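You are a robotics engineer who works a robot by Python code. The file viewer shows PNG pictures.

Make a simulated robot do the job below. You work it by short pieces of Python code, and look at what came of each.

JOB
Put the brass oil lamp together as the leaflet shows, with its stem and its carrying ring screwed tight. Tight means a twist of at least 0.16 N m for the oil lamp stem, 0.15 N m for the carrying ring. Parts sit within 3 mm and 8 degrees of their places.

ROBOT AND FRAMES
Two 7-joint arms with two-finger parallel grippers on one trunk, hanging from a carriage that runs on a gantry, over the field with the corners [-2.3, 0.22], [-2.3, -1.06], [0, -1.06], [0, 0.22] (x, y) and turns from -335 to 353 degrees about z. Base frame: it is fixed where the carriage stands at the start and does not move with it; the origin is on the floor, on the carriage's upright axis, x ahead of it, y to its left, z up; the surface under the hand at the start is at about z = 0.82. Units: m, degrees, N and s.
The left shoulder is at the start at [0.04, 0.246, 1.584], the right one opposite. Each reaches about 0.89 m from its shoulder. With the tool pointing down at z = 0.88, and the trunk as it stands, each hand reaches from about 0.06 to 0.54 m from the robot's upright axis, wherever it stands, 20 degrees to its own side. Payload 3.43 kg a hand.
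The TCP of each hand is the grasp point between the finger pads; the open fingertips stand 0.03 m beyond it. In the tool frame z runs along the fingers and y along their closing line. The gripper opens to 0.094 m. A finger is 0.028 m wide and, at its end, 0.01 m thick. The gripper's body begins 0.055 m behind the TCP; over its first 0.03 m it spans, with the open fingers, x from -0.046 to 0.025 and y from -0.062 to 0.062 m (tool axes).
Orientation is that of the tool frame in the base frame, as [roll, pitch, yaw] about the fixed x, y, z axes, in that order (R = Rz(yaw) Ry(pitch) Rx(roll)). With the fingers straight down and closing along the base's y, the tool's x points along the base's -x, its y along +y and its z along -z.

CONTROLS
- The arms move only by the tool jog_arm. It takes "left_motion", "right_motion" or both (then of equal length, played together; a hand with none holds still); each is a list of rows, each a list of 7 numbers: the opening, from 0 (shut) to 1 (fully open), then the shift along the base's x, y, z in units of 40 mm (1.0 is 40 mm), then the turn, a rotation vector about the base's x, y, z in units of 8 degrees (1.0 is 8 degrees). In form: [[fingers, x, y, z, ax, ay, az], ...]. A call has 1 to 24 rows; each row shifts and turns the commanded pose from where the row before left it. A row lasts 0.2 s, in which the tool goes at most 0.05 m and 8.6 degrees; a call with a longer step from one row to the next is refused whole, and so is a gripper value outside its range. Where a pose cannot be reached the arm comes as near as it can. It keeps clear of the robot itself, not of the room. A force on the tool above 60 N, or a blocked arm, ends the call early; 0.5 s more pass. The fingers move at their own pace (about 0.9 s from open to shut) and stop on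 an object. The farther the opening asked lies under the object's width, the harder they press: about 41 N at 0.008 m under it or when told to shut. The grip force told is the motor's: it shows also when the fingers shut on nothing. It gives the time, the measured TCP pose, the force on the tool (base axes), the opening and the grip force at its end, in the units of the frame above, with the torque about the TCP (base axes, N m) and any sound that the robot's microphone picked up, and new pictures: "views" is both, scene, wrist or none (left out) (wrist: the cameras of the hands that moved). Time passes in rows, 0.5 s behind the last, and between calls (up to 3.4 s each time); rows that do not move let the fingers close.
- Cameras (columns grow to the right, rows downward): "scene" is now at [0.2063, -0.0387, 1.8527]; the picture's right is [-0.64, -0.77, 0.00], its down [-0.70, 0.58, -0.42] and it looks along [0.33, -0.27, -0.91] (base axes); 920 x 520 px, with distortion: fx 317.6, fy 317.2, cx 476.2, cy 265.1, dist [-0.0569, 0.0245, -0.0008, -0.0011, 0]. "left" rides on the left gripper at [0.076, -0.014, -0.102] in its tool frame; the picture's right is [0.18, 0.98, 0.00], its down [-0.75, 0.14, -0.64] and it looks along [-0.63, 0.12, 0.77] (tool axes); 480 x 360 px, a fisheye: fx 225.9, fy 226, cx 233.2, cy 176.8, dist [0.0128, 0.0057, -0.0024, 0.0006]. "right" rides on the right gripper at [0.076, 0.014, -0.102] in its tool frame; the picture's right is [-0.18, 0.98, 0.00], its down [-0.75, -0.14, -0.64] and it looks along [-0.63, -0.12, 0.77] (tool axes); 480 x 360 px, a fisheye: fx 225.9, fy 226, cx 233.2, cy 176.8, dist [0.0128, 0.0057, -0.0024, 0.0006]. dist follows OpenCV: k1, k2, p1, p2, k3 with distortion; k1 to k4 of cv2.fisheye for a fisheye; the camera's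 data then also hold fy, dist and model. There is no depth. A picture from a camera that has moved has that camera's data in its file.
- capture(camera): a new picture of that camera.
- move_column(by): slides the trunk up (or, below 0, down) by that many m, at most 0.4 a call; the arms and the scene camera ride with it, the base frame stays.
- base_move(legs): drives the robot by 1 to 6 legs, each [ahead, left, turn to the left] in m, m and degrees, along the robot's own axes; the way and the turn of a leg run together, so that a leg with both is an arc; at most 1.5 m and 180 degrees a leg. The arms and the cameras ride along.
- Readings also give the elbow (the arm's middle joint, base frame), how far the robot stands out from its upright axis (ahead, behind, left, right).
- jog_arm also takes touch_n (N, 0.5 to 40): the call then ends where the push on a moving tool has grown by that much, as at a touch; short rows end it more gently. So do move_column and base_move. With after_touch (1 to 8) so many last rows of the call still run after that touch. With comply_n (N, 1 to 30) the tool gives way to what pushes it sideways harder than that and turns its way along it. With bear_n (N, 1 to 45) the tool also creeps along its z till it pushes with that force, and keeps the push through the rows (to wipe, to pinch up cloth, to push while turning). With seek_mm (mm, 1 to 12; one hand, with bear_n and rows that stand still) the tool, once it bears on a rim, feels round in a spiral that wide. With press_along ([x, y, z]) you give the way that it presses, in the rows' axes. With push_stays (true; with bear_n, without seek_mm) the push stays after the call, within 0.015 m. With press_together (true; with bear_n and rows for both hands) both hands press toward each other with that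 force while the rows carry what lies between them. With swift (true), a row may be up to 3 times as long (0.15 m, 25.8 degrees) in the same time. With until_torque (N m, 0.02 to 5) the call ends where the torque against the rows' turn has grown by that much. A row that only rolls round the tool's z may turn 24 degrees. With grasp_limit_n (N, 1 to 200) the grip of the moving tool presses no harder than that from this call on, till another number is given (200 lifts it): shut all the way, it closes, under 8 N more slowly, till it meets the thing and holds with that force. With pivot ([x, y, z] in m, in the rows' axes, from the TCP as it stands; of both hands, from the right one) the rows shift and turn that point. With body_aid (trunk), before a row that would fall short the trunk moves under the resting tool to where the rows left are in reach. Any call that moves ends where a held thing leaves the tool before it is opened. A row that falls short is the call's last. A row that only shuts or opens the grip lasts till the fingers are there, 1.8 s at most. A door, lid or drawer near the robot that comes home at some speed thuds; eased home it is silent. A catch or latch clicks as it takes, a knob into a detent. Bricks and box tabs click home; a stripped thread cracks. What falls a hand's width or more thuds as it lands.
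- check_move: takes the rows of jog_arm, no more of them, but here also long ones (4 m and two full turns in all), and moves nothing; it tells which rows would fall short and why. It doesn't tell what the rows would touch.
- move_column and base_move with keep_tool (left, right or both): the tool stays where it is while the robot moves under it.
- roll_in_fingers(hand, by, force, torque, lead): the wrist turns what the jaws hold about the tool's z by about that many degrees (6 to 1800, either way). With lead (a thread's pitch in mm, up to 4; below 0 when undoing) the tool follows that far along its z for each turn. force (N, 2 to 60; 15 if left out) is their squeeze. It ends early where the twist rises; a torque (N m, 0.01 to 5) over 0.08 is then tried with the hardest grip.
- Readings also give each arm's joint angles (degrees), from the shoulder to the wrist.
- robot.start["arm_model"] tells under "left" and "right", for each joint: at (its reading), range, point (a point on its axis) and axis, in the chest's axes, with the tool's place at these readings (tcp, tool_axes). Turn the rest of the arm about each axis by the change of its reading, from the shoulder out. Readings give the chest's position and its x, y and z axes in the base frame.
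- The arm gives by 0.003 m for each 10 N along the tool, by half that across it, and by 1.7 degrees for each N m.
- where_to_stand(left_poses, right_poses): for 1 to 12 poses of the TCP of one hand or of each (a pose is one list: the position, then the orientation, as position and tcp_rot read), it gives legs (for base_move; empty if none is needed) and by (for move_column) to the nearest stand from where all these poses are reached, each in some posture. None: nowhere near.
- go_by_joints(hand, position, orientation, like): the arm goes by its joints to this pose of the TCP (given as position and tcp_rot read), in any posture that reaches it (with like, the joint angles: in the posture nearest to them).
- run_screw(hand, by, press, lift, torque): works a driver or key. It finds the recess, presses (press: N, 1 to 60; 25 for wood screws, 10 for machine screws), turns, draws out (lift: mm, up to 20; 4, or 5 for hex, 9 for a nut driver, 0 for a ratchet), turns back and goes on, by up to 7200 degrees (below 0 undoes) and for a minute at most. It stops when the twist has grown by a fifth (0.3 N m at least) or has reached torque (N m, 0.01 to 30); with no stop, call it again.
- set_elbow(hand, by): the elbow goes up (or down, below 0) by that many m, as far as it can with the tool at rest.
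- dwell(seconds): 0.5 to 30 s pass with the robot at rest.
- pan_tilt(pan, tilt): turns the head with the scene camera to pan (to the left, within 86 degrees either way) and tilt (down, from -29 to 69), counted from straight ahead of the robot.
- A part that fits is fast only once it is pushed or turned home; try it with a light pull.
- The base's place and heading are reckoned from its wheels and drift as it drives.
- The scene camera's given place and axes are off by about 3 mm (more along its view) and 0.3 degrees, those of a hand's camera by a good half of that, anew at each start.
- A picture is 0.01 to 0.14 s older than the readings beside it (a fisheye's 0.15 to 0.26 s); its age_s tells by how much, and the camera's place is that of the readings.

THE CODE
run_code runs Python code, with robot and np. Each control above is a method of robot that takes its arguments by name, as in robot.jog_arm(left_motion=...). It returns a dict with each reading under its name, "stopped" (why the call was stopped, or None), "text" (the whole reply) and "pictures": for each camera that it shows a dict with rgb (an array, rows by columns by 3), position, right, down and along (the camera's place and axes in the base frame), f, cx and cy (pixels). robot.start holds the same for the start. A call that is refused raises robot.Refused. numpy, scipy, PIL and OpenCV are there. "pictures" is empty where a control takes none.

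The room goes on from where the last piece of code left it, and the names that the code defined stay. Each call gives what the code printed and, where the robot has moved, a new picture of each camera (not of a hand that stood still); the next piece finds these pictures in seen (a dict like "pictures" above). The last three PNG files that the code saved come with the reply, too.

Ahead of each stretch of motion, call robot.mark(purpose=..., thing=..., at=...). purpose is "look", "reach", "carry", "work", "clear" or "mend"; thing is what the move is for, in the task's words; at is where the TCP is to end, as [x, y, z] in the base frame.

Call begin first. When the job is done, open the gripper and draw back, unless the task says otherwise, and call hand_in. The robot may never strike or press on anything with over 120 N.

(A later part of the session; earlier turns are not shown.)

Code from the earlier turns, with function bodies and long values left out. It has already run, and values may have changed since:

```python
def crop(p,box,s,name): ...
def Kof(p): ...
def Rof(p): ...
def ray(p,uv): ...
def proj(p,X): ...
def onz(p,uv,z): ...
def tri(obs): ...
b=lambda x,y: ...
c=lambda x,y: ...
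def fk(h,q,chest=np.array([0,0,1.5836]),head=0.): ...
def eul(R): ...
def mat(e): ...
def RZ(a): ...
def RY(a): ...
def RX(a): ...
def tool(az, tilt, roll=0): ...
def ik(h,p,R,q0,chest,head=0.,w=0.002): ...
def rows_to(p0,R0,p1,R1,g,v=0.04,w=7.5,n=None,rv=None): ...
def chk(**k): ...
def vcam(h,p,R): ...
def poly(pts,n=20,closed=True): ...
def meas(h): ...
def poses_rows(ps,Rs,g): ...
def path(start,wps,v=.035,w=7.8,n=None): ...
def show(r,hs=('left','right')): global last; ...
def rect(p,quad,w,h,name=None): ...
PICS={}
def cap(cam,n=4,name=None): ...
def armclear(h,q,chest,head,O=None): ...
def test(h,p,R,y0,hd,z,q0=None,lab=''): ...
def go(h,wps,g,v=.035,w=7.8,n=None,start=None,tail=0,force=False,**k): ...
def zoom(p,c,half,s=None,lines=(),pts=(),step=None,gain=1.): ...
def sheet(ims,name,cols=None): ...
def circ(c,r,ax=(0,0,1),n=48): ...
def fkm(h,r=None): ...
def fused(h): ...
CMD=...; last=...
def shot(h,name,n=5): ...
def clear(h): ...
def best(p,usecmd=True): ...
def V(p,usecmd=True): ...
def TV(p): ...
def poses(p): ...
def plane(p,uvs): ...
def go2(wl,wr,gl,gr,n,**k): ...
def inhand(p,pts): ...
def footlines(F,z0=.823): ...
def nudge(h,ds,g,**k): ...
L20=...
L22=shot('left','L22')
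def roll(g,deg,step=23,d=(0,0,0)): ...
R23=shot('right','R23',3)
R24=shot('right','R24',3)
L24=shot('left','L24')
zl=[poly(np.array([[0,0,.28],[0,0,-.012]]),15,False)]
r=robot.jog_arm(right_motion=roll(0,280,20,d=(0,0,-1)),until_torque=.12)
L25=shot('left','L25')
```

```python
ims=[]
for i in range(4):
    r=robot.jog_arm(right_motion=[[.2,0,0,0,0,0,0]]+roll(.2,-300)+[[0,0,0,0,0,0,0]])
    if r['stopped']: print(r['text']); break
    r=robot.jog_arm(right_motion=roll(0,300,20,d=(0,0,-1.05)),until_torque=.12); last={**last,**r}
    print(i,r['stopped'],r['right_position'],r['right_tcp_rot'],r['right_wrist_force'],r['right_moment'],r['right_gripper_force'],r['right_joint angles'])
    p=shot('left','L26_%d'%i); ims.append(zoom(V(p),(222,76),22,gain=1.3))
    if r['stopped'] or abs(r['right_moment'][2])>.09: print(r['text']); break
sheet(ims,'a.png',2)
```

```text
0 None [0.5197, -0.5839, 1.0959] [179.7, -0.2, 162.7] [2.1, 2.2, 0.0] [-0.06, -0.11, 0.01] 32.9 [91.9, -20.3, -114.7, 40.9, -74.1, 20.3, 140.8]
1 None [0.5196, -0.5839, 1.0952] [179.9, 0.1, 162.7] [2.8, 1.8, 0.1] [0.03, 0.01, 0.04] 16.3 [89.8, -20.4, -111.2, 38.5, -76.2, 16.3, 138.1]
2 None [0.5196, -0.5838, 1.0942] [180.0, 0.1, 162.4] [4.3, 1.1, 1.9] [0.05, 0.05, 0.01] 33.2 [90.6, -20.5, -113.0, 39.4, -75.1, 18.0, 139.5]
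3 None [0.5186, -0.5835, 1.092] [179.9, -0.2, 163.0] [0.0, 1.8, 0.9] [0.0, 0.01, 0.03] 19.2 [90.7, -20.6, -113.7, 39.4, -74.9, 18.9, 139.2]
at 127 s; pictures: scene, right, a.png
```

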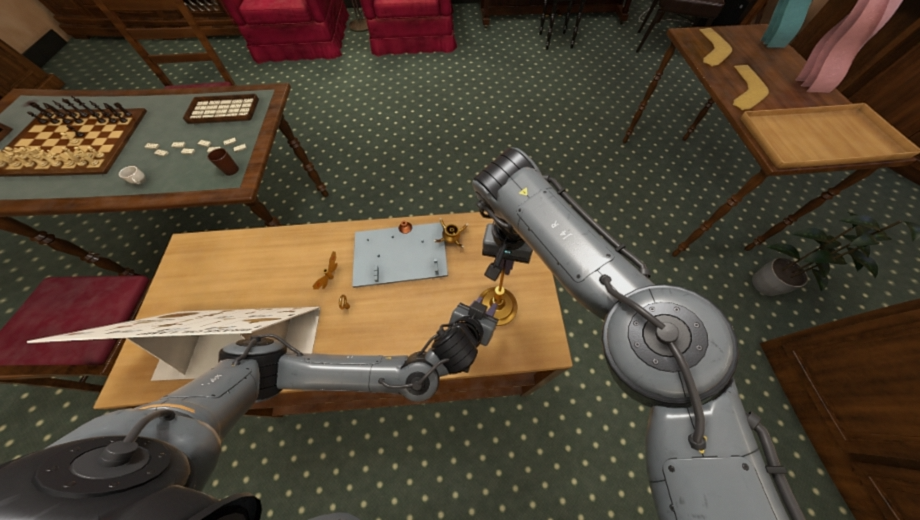

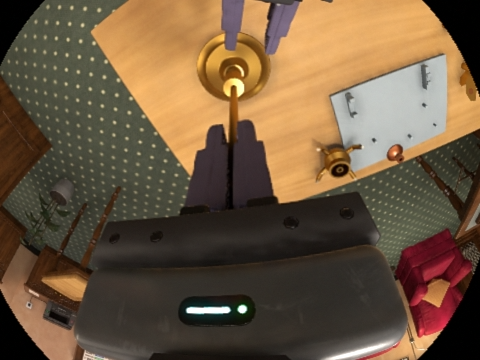

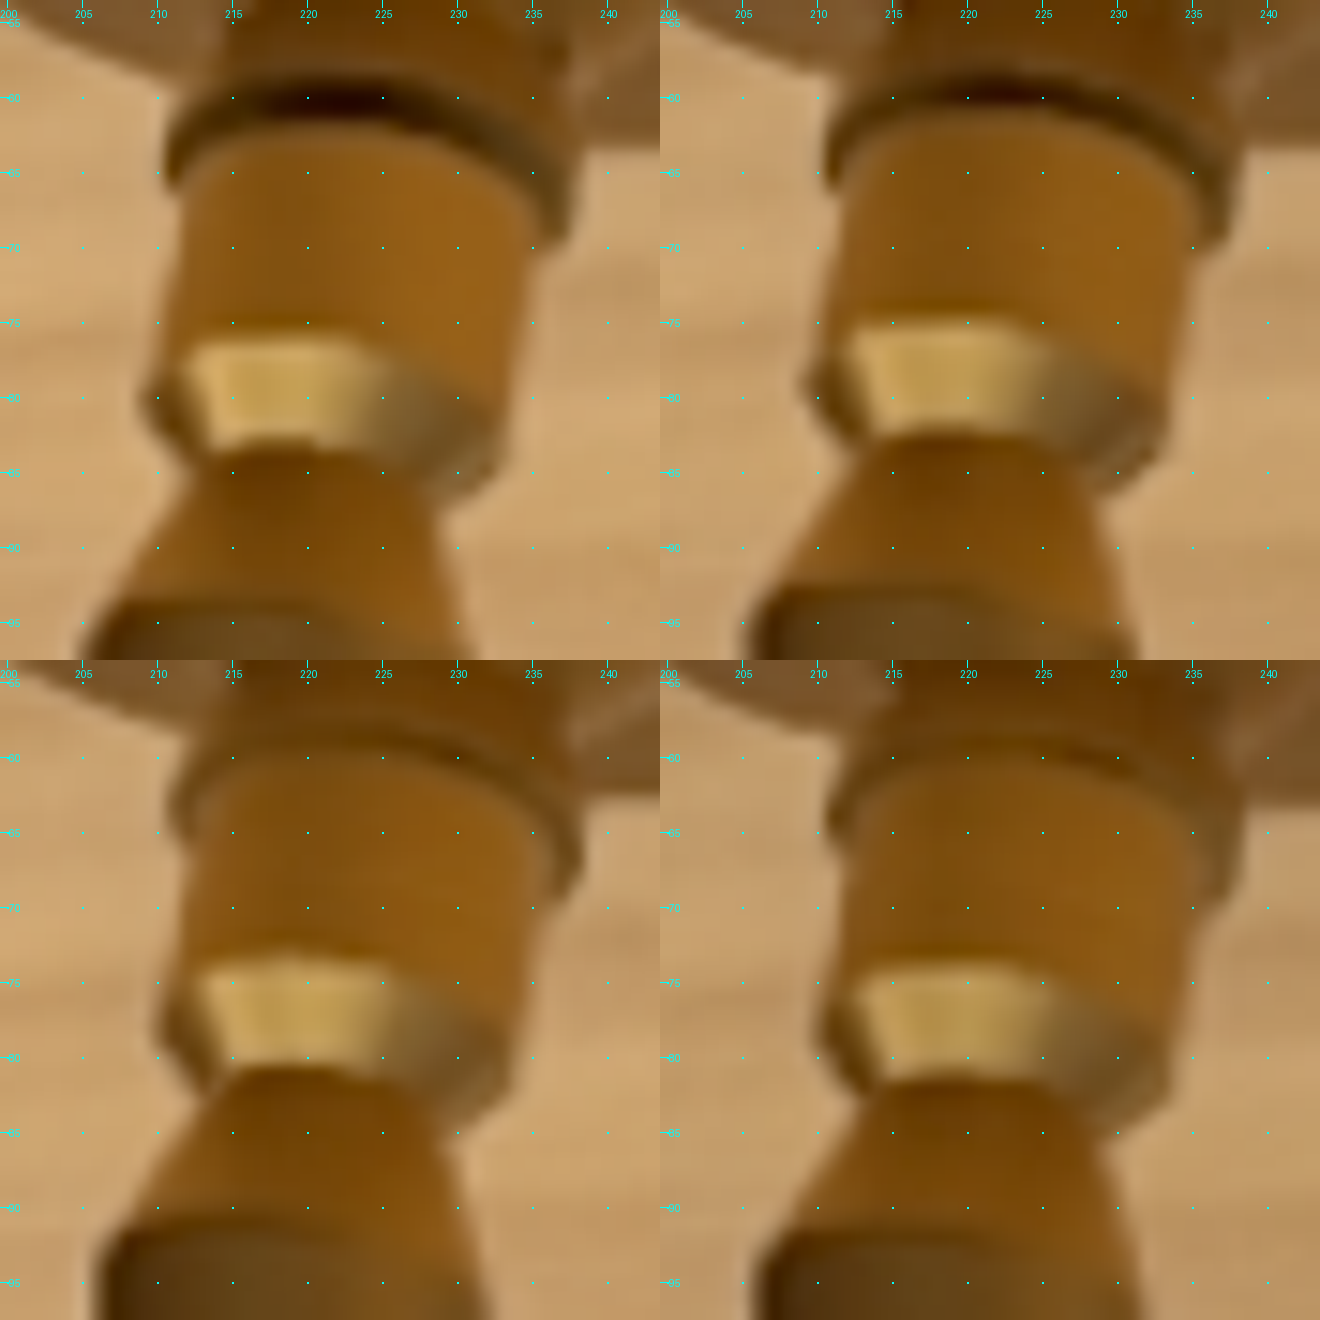

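```python
r=robot.jog_arm(right_motion=[[0,0,0,0,0,0,0]]*2+roll(0,26,3),grasp_limit_n=200,until_torque=.2); show(r,('right',))
```

```text
stopped: None
  clock: 130.5
  right_position: [0.5196, -0.5837, 1.0921]
  right_tcp_rot: [-180.0, 0.0, 137.4]
  right_wrist_force: [0.1, 2.9, 0.5]
  right_moment: [0.15, -0.05, 0.08]
  right_finger_gap: 0.0074
  right_gripper_force: 41.3
  right_joint angles: [88.2, -20.9, -107.5, 35.5, -78.7, 12.6, 160.5]
  right_elbow: [0.2457, -0.663, 1.4072]
  right joints allow a turn about the tool's z of: [10.0, -360.0]
  robot x, y, heading: [-0.0011, -0.4049, -30.1]
  chest position: [-0.0032, -0.4022, 1.4237]
at 130 s; pictures: scene, right
```

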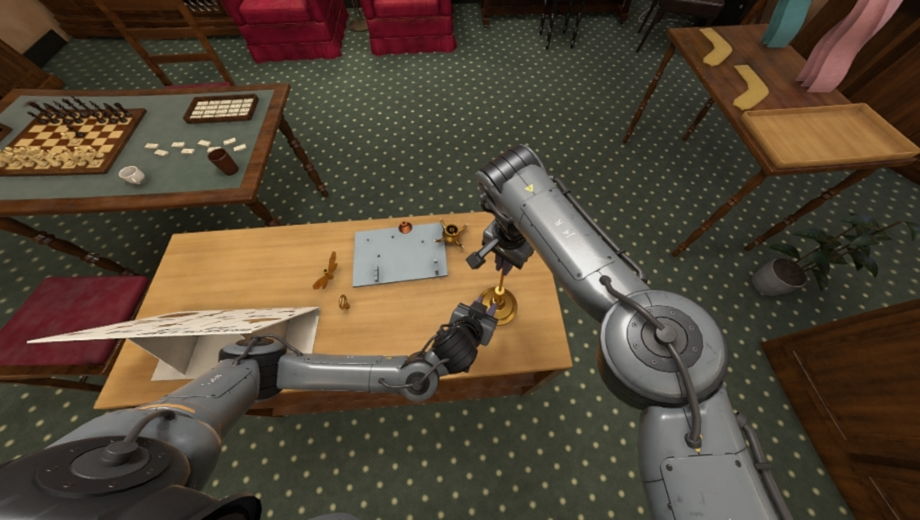

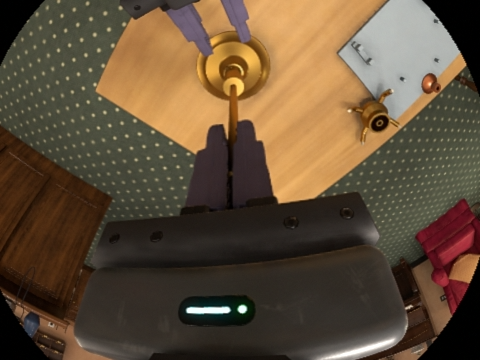

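```python
L26=PICS['L26_3']
col=onz(V(L26),(224.4,65.3),.869); print(col)
Rh=tool(-30,50,0); Gc=np.array([.5192,-.5838,.873]); ph=Gc-Rh[:,2]*.021
ps,Rs=path(CMD['left'],[(ph+[-.035,.02,.025],Rh),(ph,Rh)],n=10)
a=dict(left_motion=poses_rows(ps,Rs,.55),right_motion=[[.2,0,0,0,0,0,0]]+roll(.2,-200))
t=robot.check_move(**a)['text']; print(t)
if t.startswith('every'):
    robot.mark(purpose='reach',thing='oil lamp foot',at=ph.tolist())
    r=robot.jog_arm(**a); show(r); CMD['left']=[ph,Rh]; CMD['right']=fused('right'); print(clear('left'))
    L27=shot('left','L27'); R27=shot('right','R27'); poses(L27)
    mid=[poly(np.array([[.03,0,.046],[-.03,0,-.004]]),9,False)]
    sheet([zoom(TV(L27),(233,140),66,lines=mid,pts=[[0,0,.021]],gain=1.5),zoom(TV(R27),(233,160),33,lines=zl,gain=1.5),zoom(V(R27),(233,70),55,gain=1.2)],'a.png',2)
```

```text
[ 0.5198 -0.5839  0.869 ]
every row is in reach
stopped: None
  clock: 133.0
  left_position: [0.5051, -0.5762, 0.8876]
  left_tcp_rot: [179.5, 50.0, 149.7]
  left_wrist_force: [-0.3, -0.4, -0.2]
  left_moment: [-0.02, 0.02, 0.0]
  left_finger_gap: 0.0519
  left_gripper_force: 0.0
  left_joint angles: [19.1, 23.1, -66.4, 83.9, 29.7, -47.1, 44.3]
  left_elbow: [0.3092, -0.1757, 1.1244]
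  right_position: [0.519, -0.5836, 1.0914]
  right_tcp_rot: [180.0, 0.0, -23.0]
  right_wrist_force: [0.7, -0.1, 0.7]
  right_moment: [0.0, 0.01, -0.01]
  right_finger_gap: 0.0183
  right_gripper_force: 0.1
  right_joint angles: [97.2, -20.7, -126.6, 48.3, -63.0, 30.3, -22.8]
  right_elbow: [0.2442, -0.6656, 1.4434]
  left joints allow a turn about the tool's z of: [330.0, -140.0]
  right joints allow a turn about the tool's z of: [210.0, -170.0]
  robot x, y, heading: [-0.0011, -0.4049, -30.1]
  chest position: [-0.0038, -0.4031, 1.4241]
0.159
{'tcp': array([ 0.5051, -0.5762,  0.8876]), 'fk': array([ 0.5036, -0.5777,  0.8867]), 'cmd': array([ 0.5053, -0.5758,  0.8865])} cam [ 0.5052 -0.5777  0.8868]
at 133 s; pictures: scene, right, left, a.png
```

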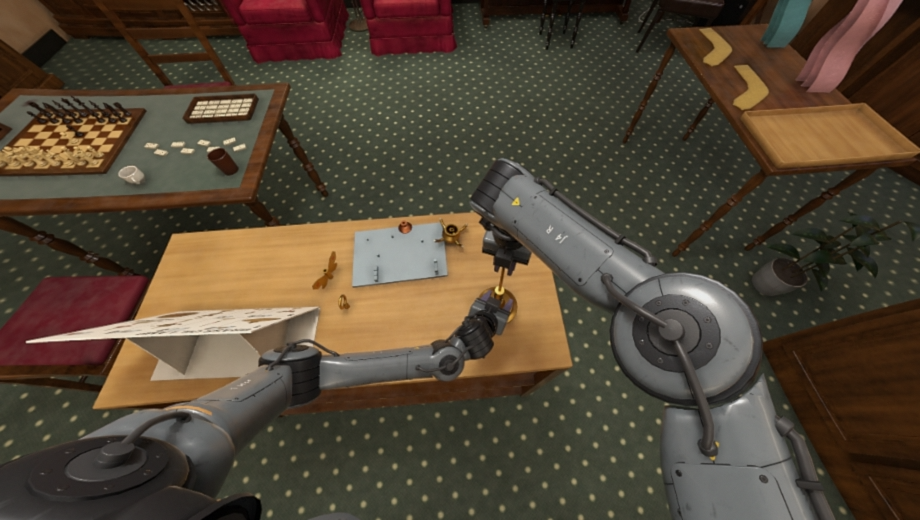

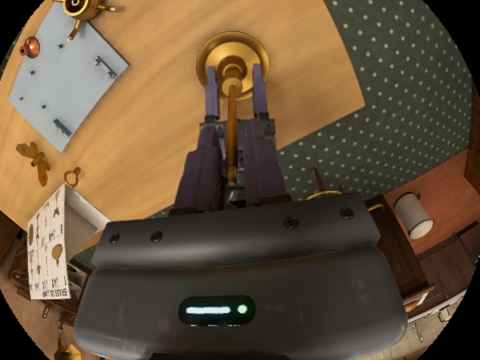

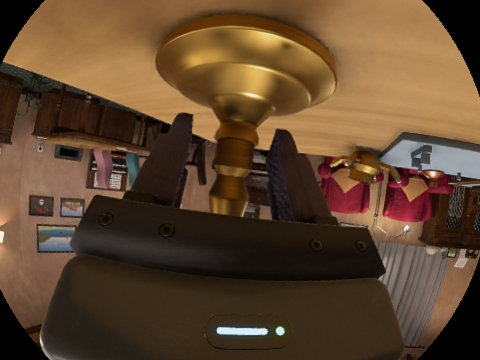

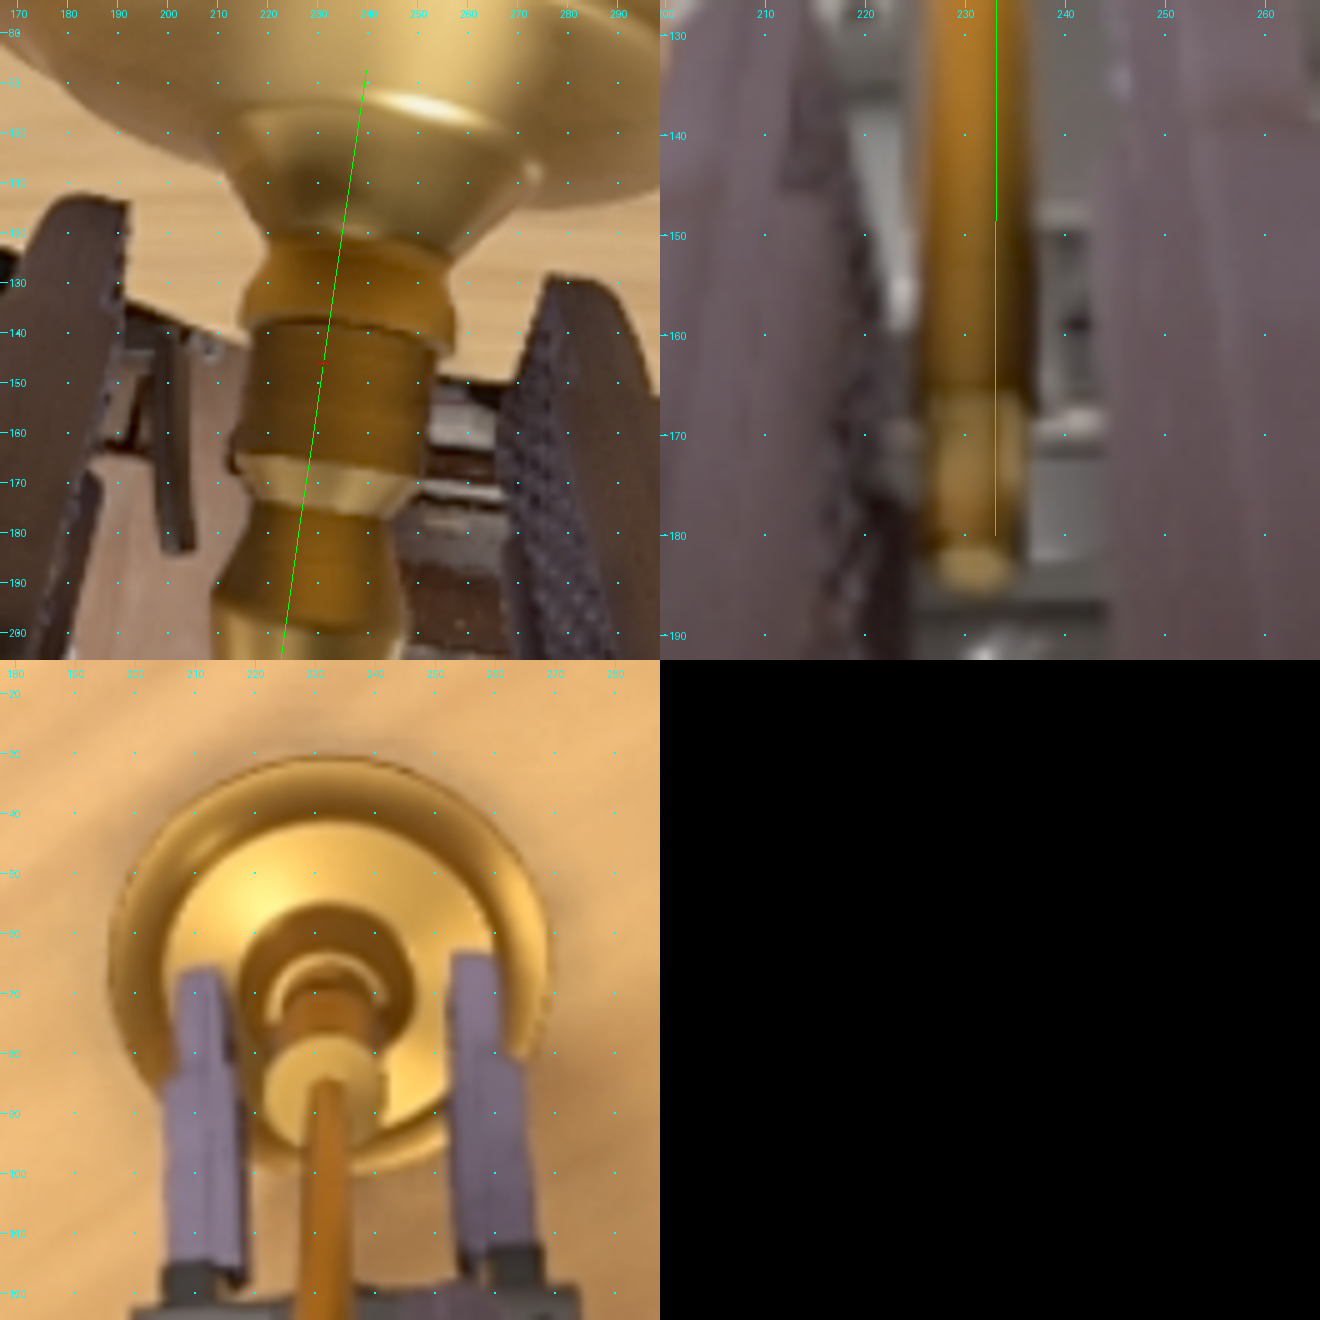

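```python
dL=2.4*np.array([.5,.866,0])+2*np.array([.866,-.5,0])
r=robot.jog_arm(left_motion=[[.45,*(dL/40),0,0,0],[0,0,0,0,0,0,0]],right_motion=[[.2,.3/40,.7/40,0,0,0,0],[.2,0,0,0,0,0,0]]); show(r); CMD['left'][0]=CMD['left'][0]+dL/1000
R28=shot('right','R28'); L28=shot('left','L28')
sheet([zoom(TV(L28),(233,140),66,lines=mid,gain=1.5),zoom(TV(R28),(233,160),33,lines=zl,gain=1.5)],'a.png',2)
```

```text
stopped: None
  clock: 134.1
  left_position: [0.5068, -0.5756, 0.8866]
  left_tcp_rot: [179.9, 50.1, 149.9]
  left_wrist_force: [-1.0, -0.5, 0.9]
  left_moment: [-0.05, -0.01, -0.03]
  left_finger_gap: 0.0271
  left_gripper_force: 40.4
  left_joint angles: [19.0, 23.4, -66.0, 83.9, 29.1, -46.5, 44.7]
  left_elbow: [0.3108, -0.1769, 1.1242]
  right_position: [0.5199, -0.5832, 1.0917]
  right_tcp_rot: [-179.9, 0.1, -23.1]
  right_wrist_force: [0.0, 0.1, 0.1]
  right_moment: [-0.02, -0.02, -0.03]
  right_finger_gap: 0.0183
  right_gripper_force: 0.1
  right_joint angles: [97.1, -21.1, -126.8, 47.7, -63.0, 30.6, -22.8]
  right_elbow: [0.2464, -0.6643, 1.4421]
  left joints allow a turn about the tool's z of: [330.0, -140.0]
  right joints allow a turn about the tool's z of: [210.0, -170.0]
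  robot x, y, heading: [-0.0011, -0.4049, -30.1]
  chest position: [-0.0038, -0.4031, 1.4241]
at 134 s; pictures: scene, left, a.png
```

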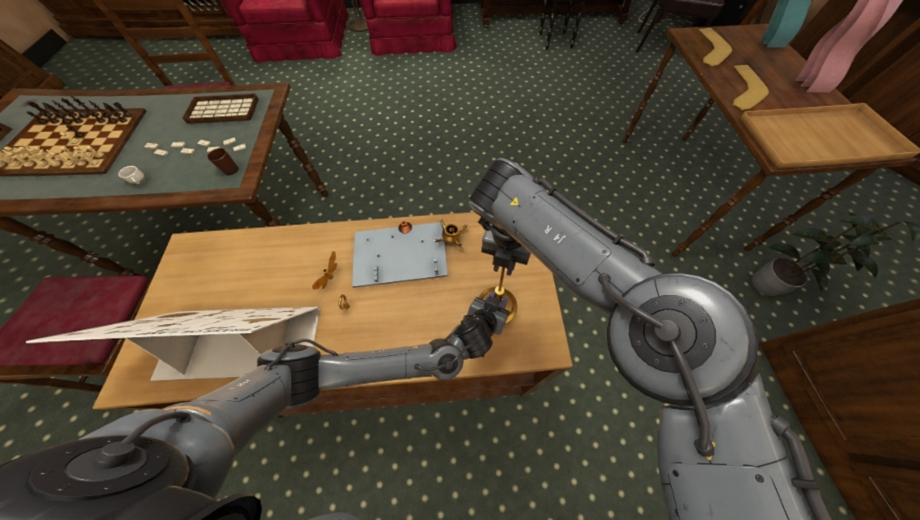

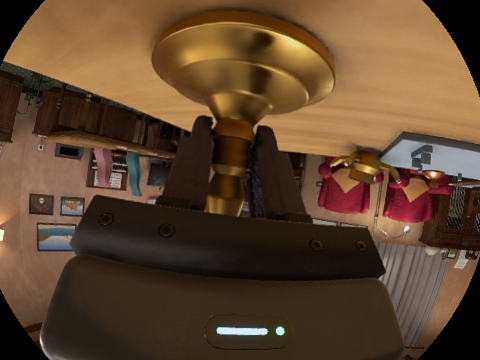

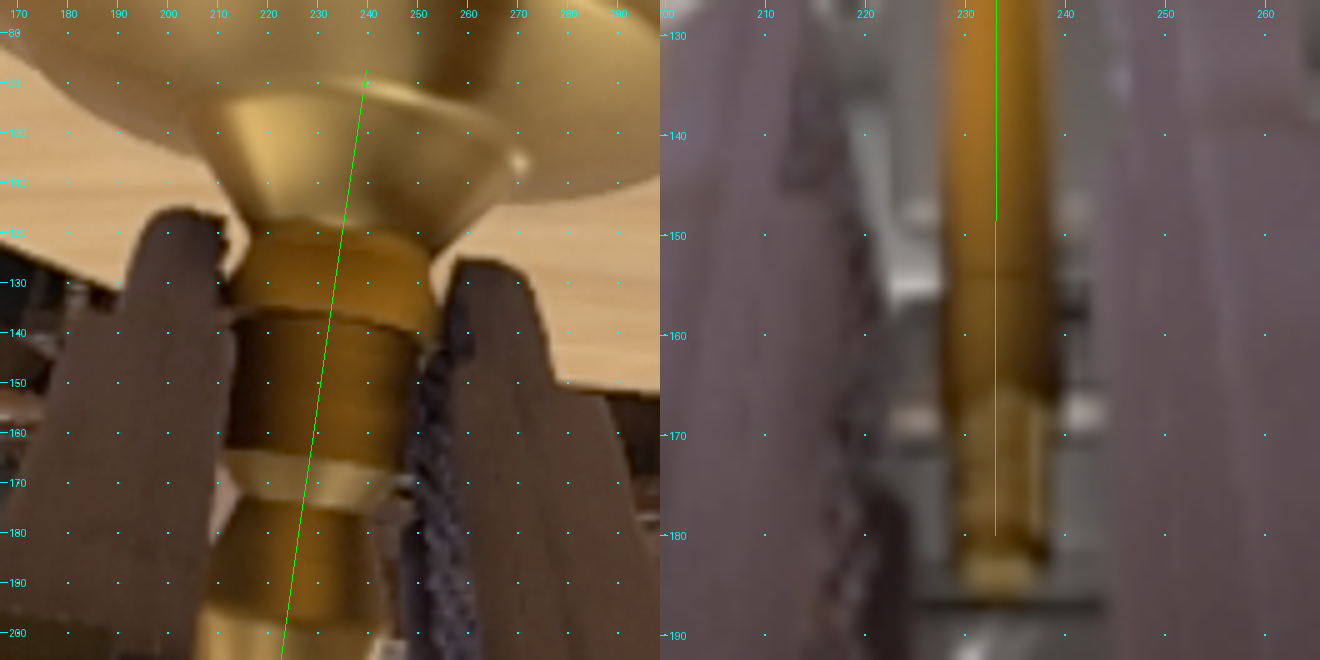

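```python
robot.mark(purpose='work',thing='oil lamp stem',at=[.5195,-.5835,1.092])
r=robot.jog_arm(right_motion=[[0,0,0,0,0,0,0]]); print(r['right_gripper_force'],r['right_wrist_force'],r['right_moment'],r['left_moment'])
r=robot.jog_arm(right_motion=roll(0,80,4),until_torque=.22); show(r)
```

```text
40.9 [0.0, 0.2, -0.4] [0.0, -0.02, -0.01] [-0.05, 0.17, -0.12]
stopped: None
  clock: 141.0
  left_position: [0.5068, -0.5756, 0.8867]
  left_tcp_rot: [179.8, 50.1, 149.8]
  left_wrist_force: [-0.9, 0.2, 1.7]
  left_moment: [0.07, -0.18, 0.06]
  left_finger_gap: 0.0271
  left_gripper_force: 41.2
  left_joint angles: [19.0, 23.5, -66.0, 83.9, 29.0, -46.5, 44.7]
  left_elbow: [0.3109, -0.1742, 1.1247]
  right_position: [0.5194, -0.5835, 1.0917]
  right_tcp_rot: [180.0, -0.1, -102.7]
  right_wrist_force: [0.1, 0.3, -0.1]
  right_moment: [-0.02, 0.01, 0.11]
  right_finger_gap: 0.0077
  right_gripper_force: 40.8
  right_joint angles: [91.0, -20.6, -114.0, 39.8, -74.6, 19.1, 45.3]
  right_elbow: [0.2469, -0.6646, 1.4172]
  right joints allow a turn about the tool's z of: [130.0, -240.0]
  robot x, y, heading: [-0.0011, -0.4049, -30.1]
  chest position: [-0.0038, -0.4031, 1.4241]
at 141 s; pictures: scene, right
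```

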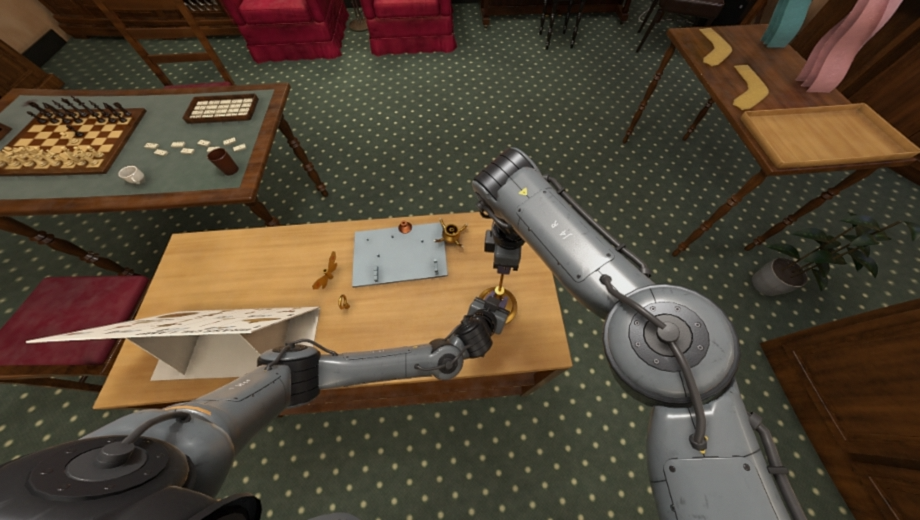

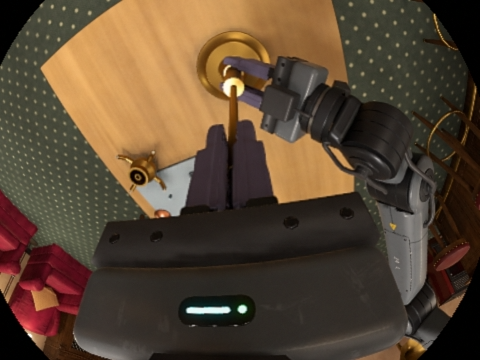

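```python
def mom(n=6):
    rs=[robot.dwell(seconds=.5) for _ in range(n)]
    for h in('left','right'): print(h,[r[h+'_moment'][2] for r in rs],np.mean([r[h+'_moment'] for r in rs],0).round(3),rs[-1][h+'_wrist_force'],rs[-1][h+'_gripper_force'])
    return rs
mom(5)
r=robot.roll_in_fingers(hand='right',by=70,force=60,torque=.22,lead=1.25); show(r)
```

```text
left [0.06, -0.16, -0.11, 0.12, 0.07] [ 0.02  -0.036 -0.004] [-1.0, 0.9, 2.7] 40.9
right [0.03, 0.03, 0.02, 0.03, 0.0] [-0.002 -0.01   0.022] [0.0, -1.2, -0.2] 41.4
stopped: None
  clock: 148.5
  left_position: [0.5068, -0.5756, 0.8867]
  left_tcp_rot: [179.8, 50.1, 149.8]
  left_wrist_force: [-0.7, 0.0, 2.3]
  left_mean force: [-0.35, -0.16, 1.94]
  left_moment: [0.12, -0.2, 0.12]
  left_finger_gap: 0.0271
  left_gripper_force: 41.1
  left_joint angles: [19.0, 23.5, -66.0, 84.0, 29.0, -46.5, 44.7]
  left_elbow: [0.3109, -0.1742, 1.1247]
  right_position: [0.5187, -0.5844, 1.0923]
  right_tcp_rot: [-179.9, 0.1, -173.1]
  right_wrist_force: [-0.9, -0.4, 0.7]
  right_mean force: [-0.35, 0.26, -0.1]
  right_moment: [0.02, 0.02, 0.01]
  right_finger_gap: 0.0146
  right_gripper_force: 0.1
  right_joint angles: [85.2, -20.7, -98.1, 32.0, -82.7, 2.9, 106.2]
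  right_elbow: [0.2484, -0.6561, 1.3946]
  robot x, y, heading: [-0.0011, -0.4049, -30.1]
  chest position: [-0.0038, -0.4031, 1.4241]
  fingers rolled: 70.0
  strokes: 2
at 149 s; pictures: scene, right
```

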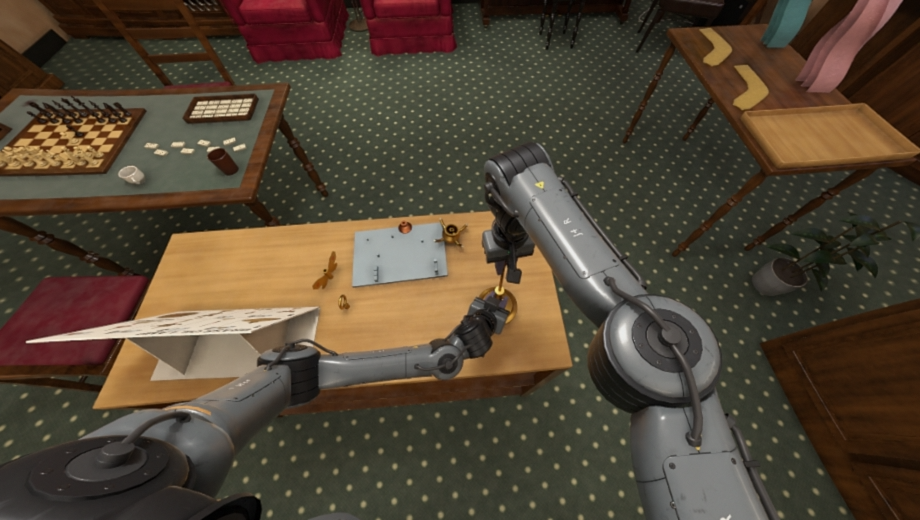

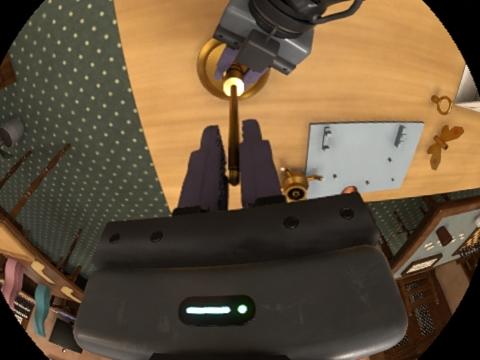

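```python
r=robot.jog_arm(right_motion=[[0,0,0,0,0,0,0]],grasp_limit_n=200); print(r['right_gripper_force'],r['right_wrist_force'],r['right_moment'],r['left_moment'])
r=robot.jog_arm(right_motion=roll(0,36,6),until_torque=.18); show(r)
```

```text
40.9 [-0.1, 0.4, 0.5] [-0.01, 0.04, 0.03] [0.09, -0.23, 0.14]
stopped: None
  clock: 151.8
  left_position: [0.5068, -0.5756, 0.8867]
  left_tcp_rot: [179.8, 50.1, 149.8]
  left_wrist_force: [-1.0, -0.4, 2.3]
  left_moment: [-0.14, 0.1, -0.23]
  left_finger_gap: 0.0273
  left_gripper_force: 41.0
  left_joint angles: [19.0, 23.5, -66.0, 83.9, 29.0, -46.5, 44.7]
  left_elbow: [0.3109, -0.1742, 1.1247]
  right_position: [0.5193, -0.5843, 1.0923]
  right_tcp_rot: [179.9, 0.0, 151.2]
  right_wrist_force: [-0.4, -0.4, 0.2]
  right_moment: [-0.03, 0.01, 0.06]
  right_finger_gap: 0.0073
  right_gripper_force: 41.3
  right_joint angles: [88.5, -20.7, -108.0, 36.4, -78.3, 13.1, 147.4]
  right_elbow: [0.2466, -0.6639, 1.4071]
  right joints allow a turn about the tool's z of: [30.0, -350.0]
  robot x, y, heading: [-0.0011, -0.4049, -30.1]
  chest position: [-0.0038, -0.4031, 1.4243]
at 152 s; pictures: scene, right
```

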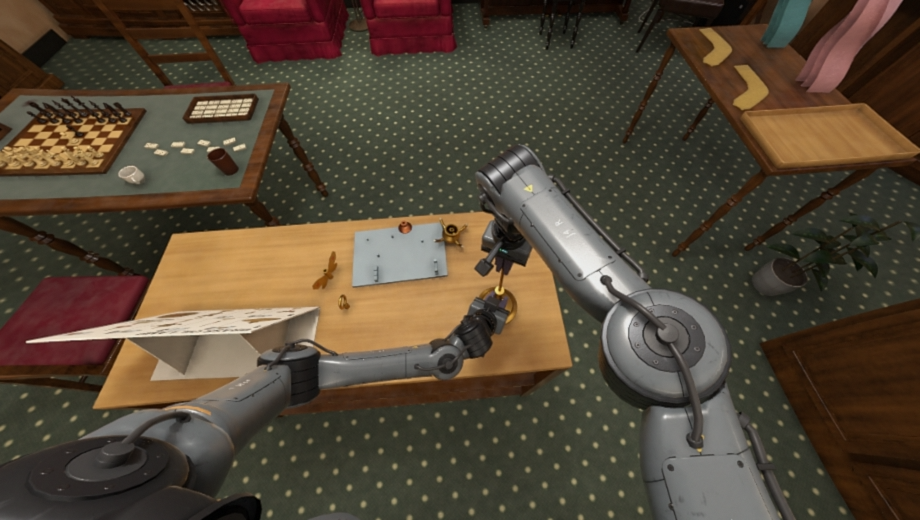

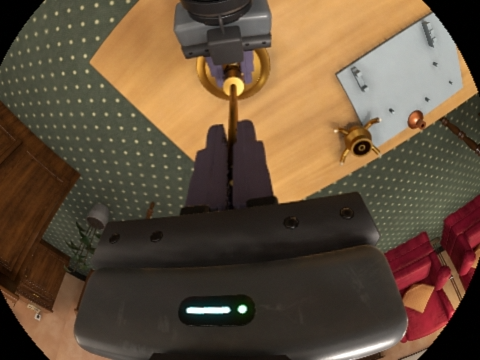

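```python
LA=np.array([.5235,-.5848])
t,T=best(L28); print((t+T[:,2]*.021))
def dirv(a): return np.array([np.cos(np.radians(a)),np.sin(np.radians(a)),0])
CMD['right']=fused('right')
Rv=tool(55,57,0); pv=np.array([*LA,1.118])-.13*dirv(55)
Rh2=tool(-22,55,0); ph2=np.array([*LA,.900])
psr,Rsr=path(CMD['right'],[(CMD['right'][0]+[0,0,.06],tool(5,0,0)),(np.array([*LA,1.15])-.08*dirv(50),tool(40,30,0)),(pv,Rv)],n=15)
psl,Rsl=path(CMD['left'],[(CMD['left'][0]+[0,0,.012],Rh),(ph2,Rh2)],n=5)
ml=[[0,0,0,0,0,0,0]]*2+[[.45,0,0,0,0,0,0]]*3+poses_rows(psl,Rsl,.45)+[[.45,0,0,0,0,0,0]]*6
a=dict(left_motion=ml,right_motion=[[.3,0,0,0,0,0,0]]+poses_rows(psr,Rsr,.7))
t=robot.check_move(**a)['text']; print(t)
if t.startswith('every'):
    robot.mark(purpose='reach',thing='oil lamp stem',at=ph2.tolist())
    r=robot.jog_arm(**a); show(r); CMD['left']=[ph2,Rh2]; CMD['right']=[pv,Rv]; print(clear('left'))
    L29=shot('left','L29'); R29=shot('right','R29'); poses(L29); poses(R29)
    t,T=best(L29); axl=[poly(np.array([[*t[:2],.85],[*t[:2],1.107]]),20,False)]
    sheet([zoom(V(L29),(233,140),66,lines=axl,pts=[t],gain=1.5),zoom(V(R29),(233,100),110,lines=axl,pts=[t],gain=1.2)],'a.png',2)
```

```text
[ 0.5208 -0.5837  0.8734]
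every row is in reach
stopped: None
  clock: 155.9
  left_position: [0.5216, -0.5844, 0.9002]
  left_tcp_rot: [-179.9, 54.8, 157.7]
  left_wrist_force: [0.4, 0.5, 0.1]
  left_moment: [0.03, 0.03, -0.03]
  left_finger_gap: 0.0423
  left_gripper_force: 0.2
  left_joint angles: [21.2, 18.4, -69.1, 78.0, 42.0, -47.2, 42.1]
  left_elbow: [0.3085, -0.2074, 1.1234]
  right_position: [0.4499, -0.6904, 1.118]
  right_tcp_rot: [-179.7, 57.0, -124.9]
  right_wrist_force: [-0.5, 0.9, 0.5]
  right_moment: [-0.01, 0.01, 0.0]
  right_finger_gap: 0.0656
  right_gripper_force: 0.1
  right_joint angles: [84.6, 37.7, -111.3, 92.5, -14.4, 21.8, 67.5]
  right_elbow: [0.0617, -0.9359, 1.3898]
  left joints allow a turn about the tool's z of: [350.0, -140.0]
  right joints allow a turn about the tool's z of: [130.0, -260.0]
  robot x, y, heading: [-0.0012, -0.4048, -30.1]
  chest position: [-0.0036, -0.4014, 1.4282]
0.183
{'tcp': array([ 0.5216, -0.5844,  0.9002]), 'fk': array([ 0.5219, -0.5832,  0.9001]), 'cmd': array([ 0.5235, -0.5848,  0.9   ])} cam [ 0.5219 -0.586   0.9009]
{'tcp': array([ 0.4499, -0.6904,  1.118 ]), 'fk': array([ 0.4494, -0.689 ,  1.1182]), 'cmd': array([ 0.4489, -0.6913,  1.118 ])} cam [ 0.4491 -0.6904  1.1191]
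at 156 s; pictures: scene, right, left, a.png
```

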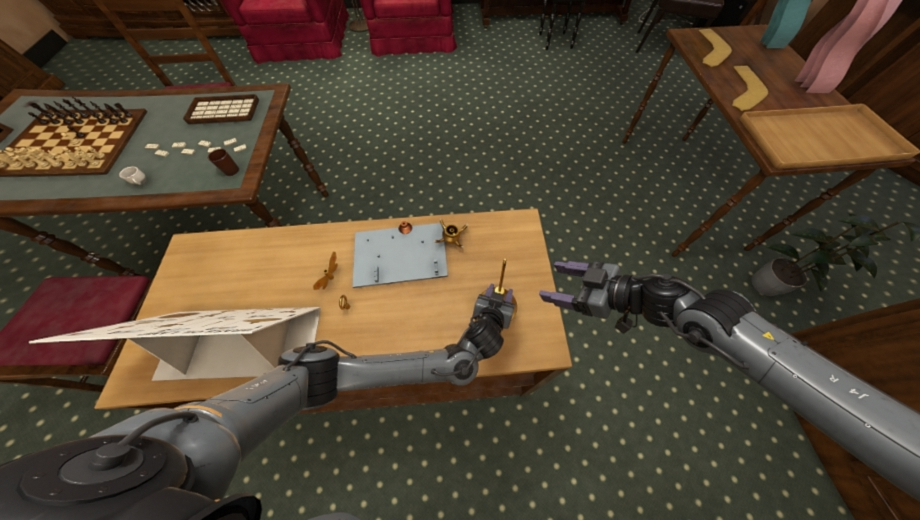

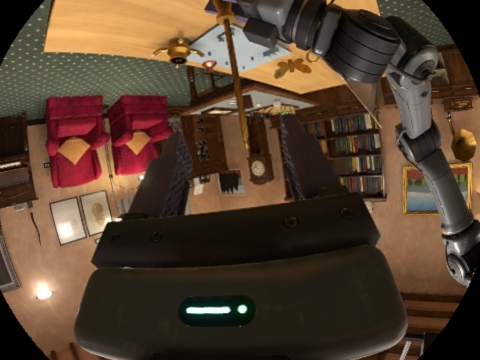

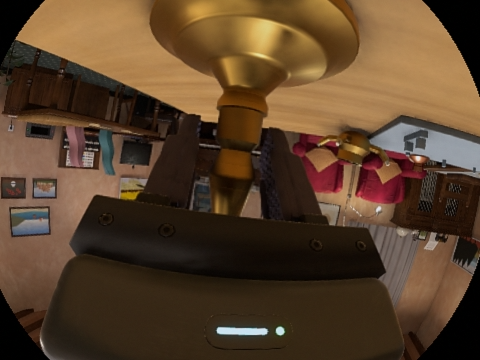

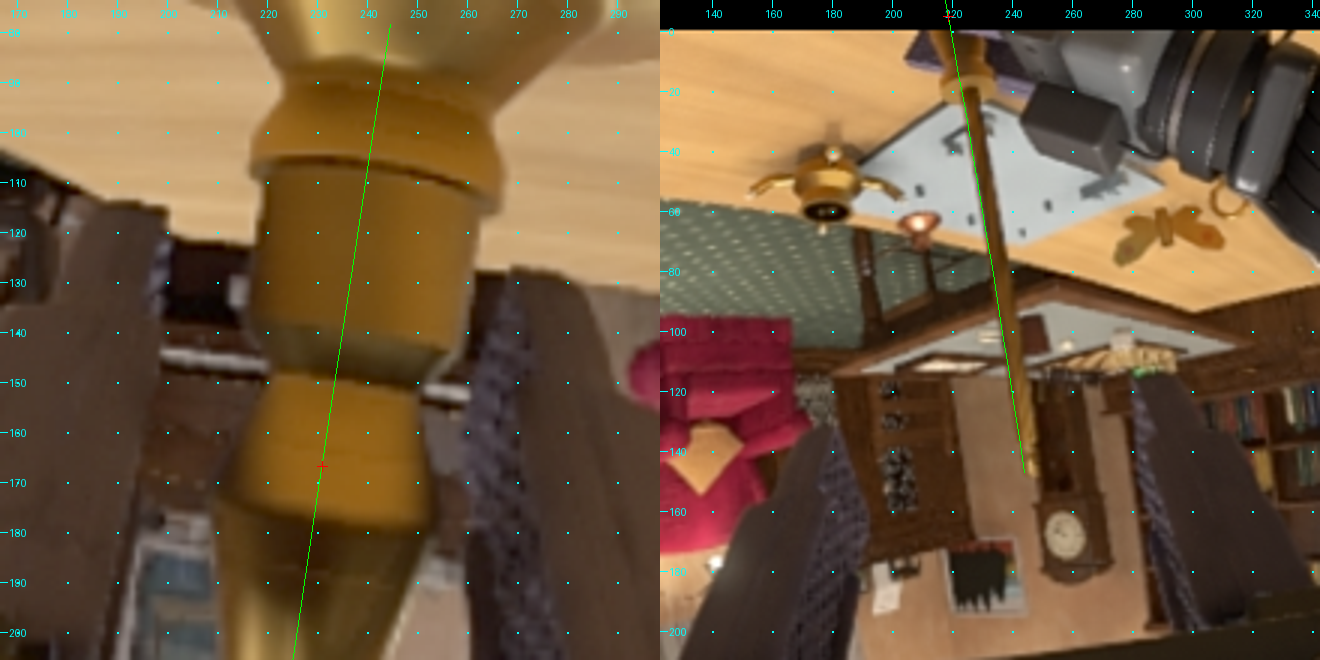

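```python
dL=-2.5*dirv(-22)+.7*dirv(68)
r=robot.jog_arm(left_motion=[[.4,*(dL/40),0,0,0],[0,0,0,0,0,0,0]],grasp_limit_n=200); CMD['left'][0]=CMD['left'][0]+dL/1000
print(r['left_finger_gap'],r['left_wrist_force'],r['left_moment'])
robot.mark(purpose='work',thing='oil lamp stem',at=CMD['left'][0].tolist())
r=nudge('left',[[0,0,-1],[0,0,-.8]],0)
for i in range(2): r=robot.dwell(seconds=.5); print(r['left_wrist_force'],r['left_moment'])
```

```text
0.0252 [0.2, 0.7, 0.4] [-0.01, -0.01, -0.09]
stopped: None
  clock: 157.3
  left_position: [0.5215, -0.584, 0.8996]
  left_tcp_rot: [-179.9, 54.9, 158.2]
  left_wrist_force: [-2.4, 0.5, 6.3]
  left_moment: [0.07, 0.06, -0.02]
  left_finger_gap: 0.0252
  left_gripper_force: 41.0
  left_joint angles: [21.1, 18.2, -69.2, 78.1, 42.8, -47.4, 41.8]
  left_elbow: [0.3048, -0.2084, 1.1211]
  left joints allow a turn about the tool's z of: [350.0, -140.0]
  robot x, y, heading: [-0.0012, -0.4048, -30.1]
  chest position: [-0.0035, -0.4013, 1.4282]
[-1.3, 1.5, 5.3] [0.03, 0.03, 0.05]
[-1.2, 1.4, 5.0] [0.02, 0.02, -0.04]
at 158 s; pictures: scene, left
```

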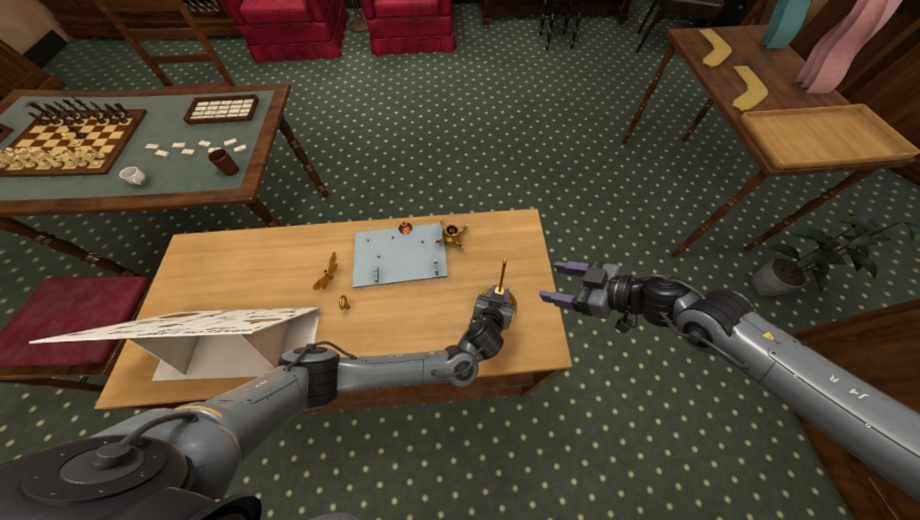

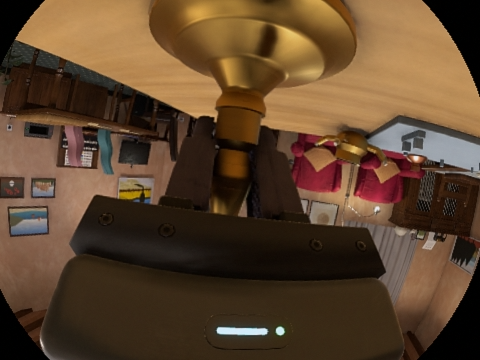

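```python
rows=[[0,0,0,-.7/40,0,0,-1/8]]*2+roll(0,26,2)
chk(left_motion=rows)
r=robot.jog_arm(left_motion=rows,until_torque=.26); show(r,('left',)); print(clear('left'))
r=robot.dwell(seconds=.5); print(r['left_wrist_force'],r['left_moment'])
```

```text
every row is in reach
stopped: stopped in row 11 (left hand): the torque grew by the amount asked; the commanded pose is now the measured one
  clock: 163.1
  left_position: [0.5219, -0.5841, 0.9]
  left_tcp_rot: [-179.8, 55.2, 140.9]
  left_wrist_force: [2.2, -1.1, 0.3]
  left_moment: [-0.01, 0.05, -0.18]
  left_finger_gap: 0.0248
  left_gripper_force: 40.9
  left_joint angles: [21.1, 27.3, -67.0, 84.4, 23.1, -37.0, 46.1]
  left_elbow: [0.3305, -0.1581, 1.1363]
  left joints allow a turn about the tool's z of: [300.0, -170.0]
  robot x, y, heading: [-0.0011, -0.4048, -30.1]
  chest position: [-0.0043, -0.4021, 1.4249]
  stopped in row 11 (left hand): the torque grew by the amount asked; the commanded pose is now the measured one
0.138
[2.4, -0.2, 0.1] [0.02, 0.02, -0.16]
at 164 s; pictures: scene, left
```

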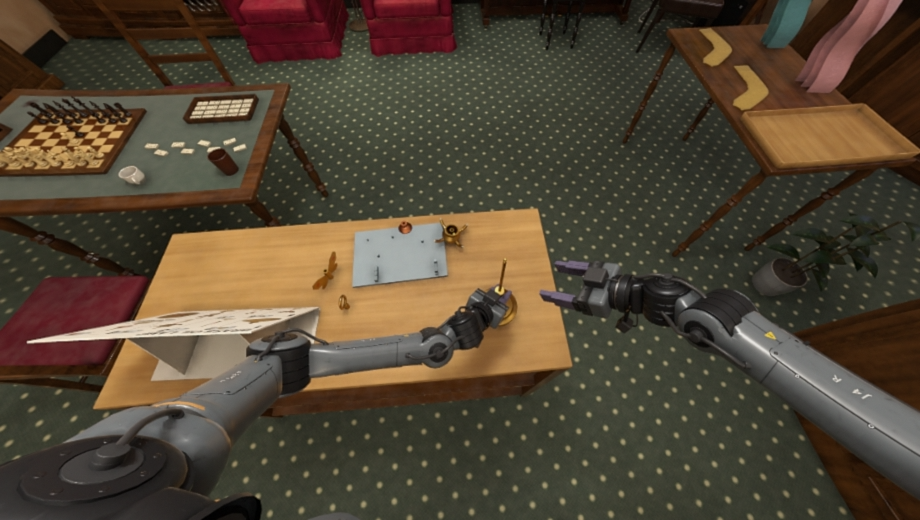

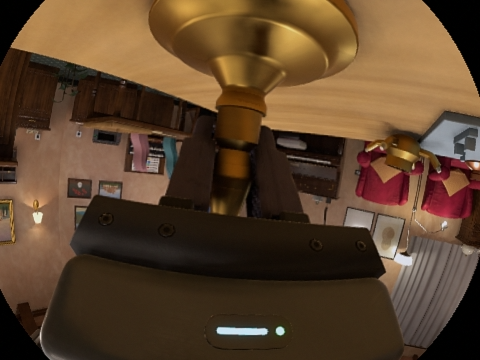

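```python
CMD['left']=fused('left')
fc=np.array([.766,-.466,.86])
def VV(n): return V(PICS[n],usecmd=n in('R18','R19','R29','L12','L13','L15','L16','L20','L27','L29'))
names=['R19','R29','L16','L20','L29','R18']
sheet([zoom(VV(n),proj(VV(n),fc),40,s=8,gain=1.3) for n in names[:4]],'a.png',2)
sheet([zoom(VV(n),proj(VV(n),fc),45,s=8,gain=1.3) for n in names[4:]],'b.png',2)
lc=np.array([.812,-.314,.847])
sheet([zoom(VV(n),proj(VV(n),lc),hf,s=450//(2*hf),gain=1.3) for n,hf in [('R19',15),('R29',15),('L13',32),('L16',15),('L20',15),('L29',15)]],'c.png',3)
```

```text
at 164 s; pictures: a.png, b.png, c.png
```

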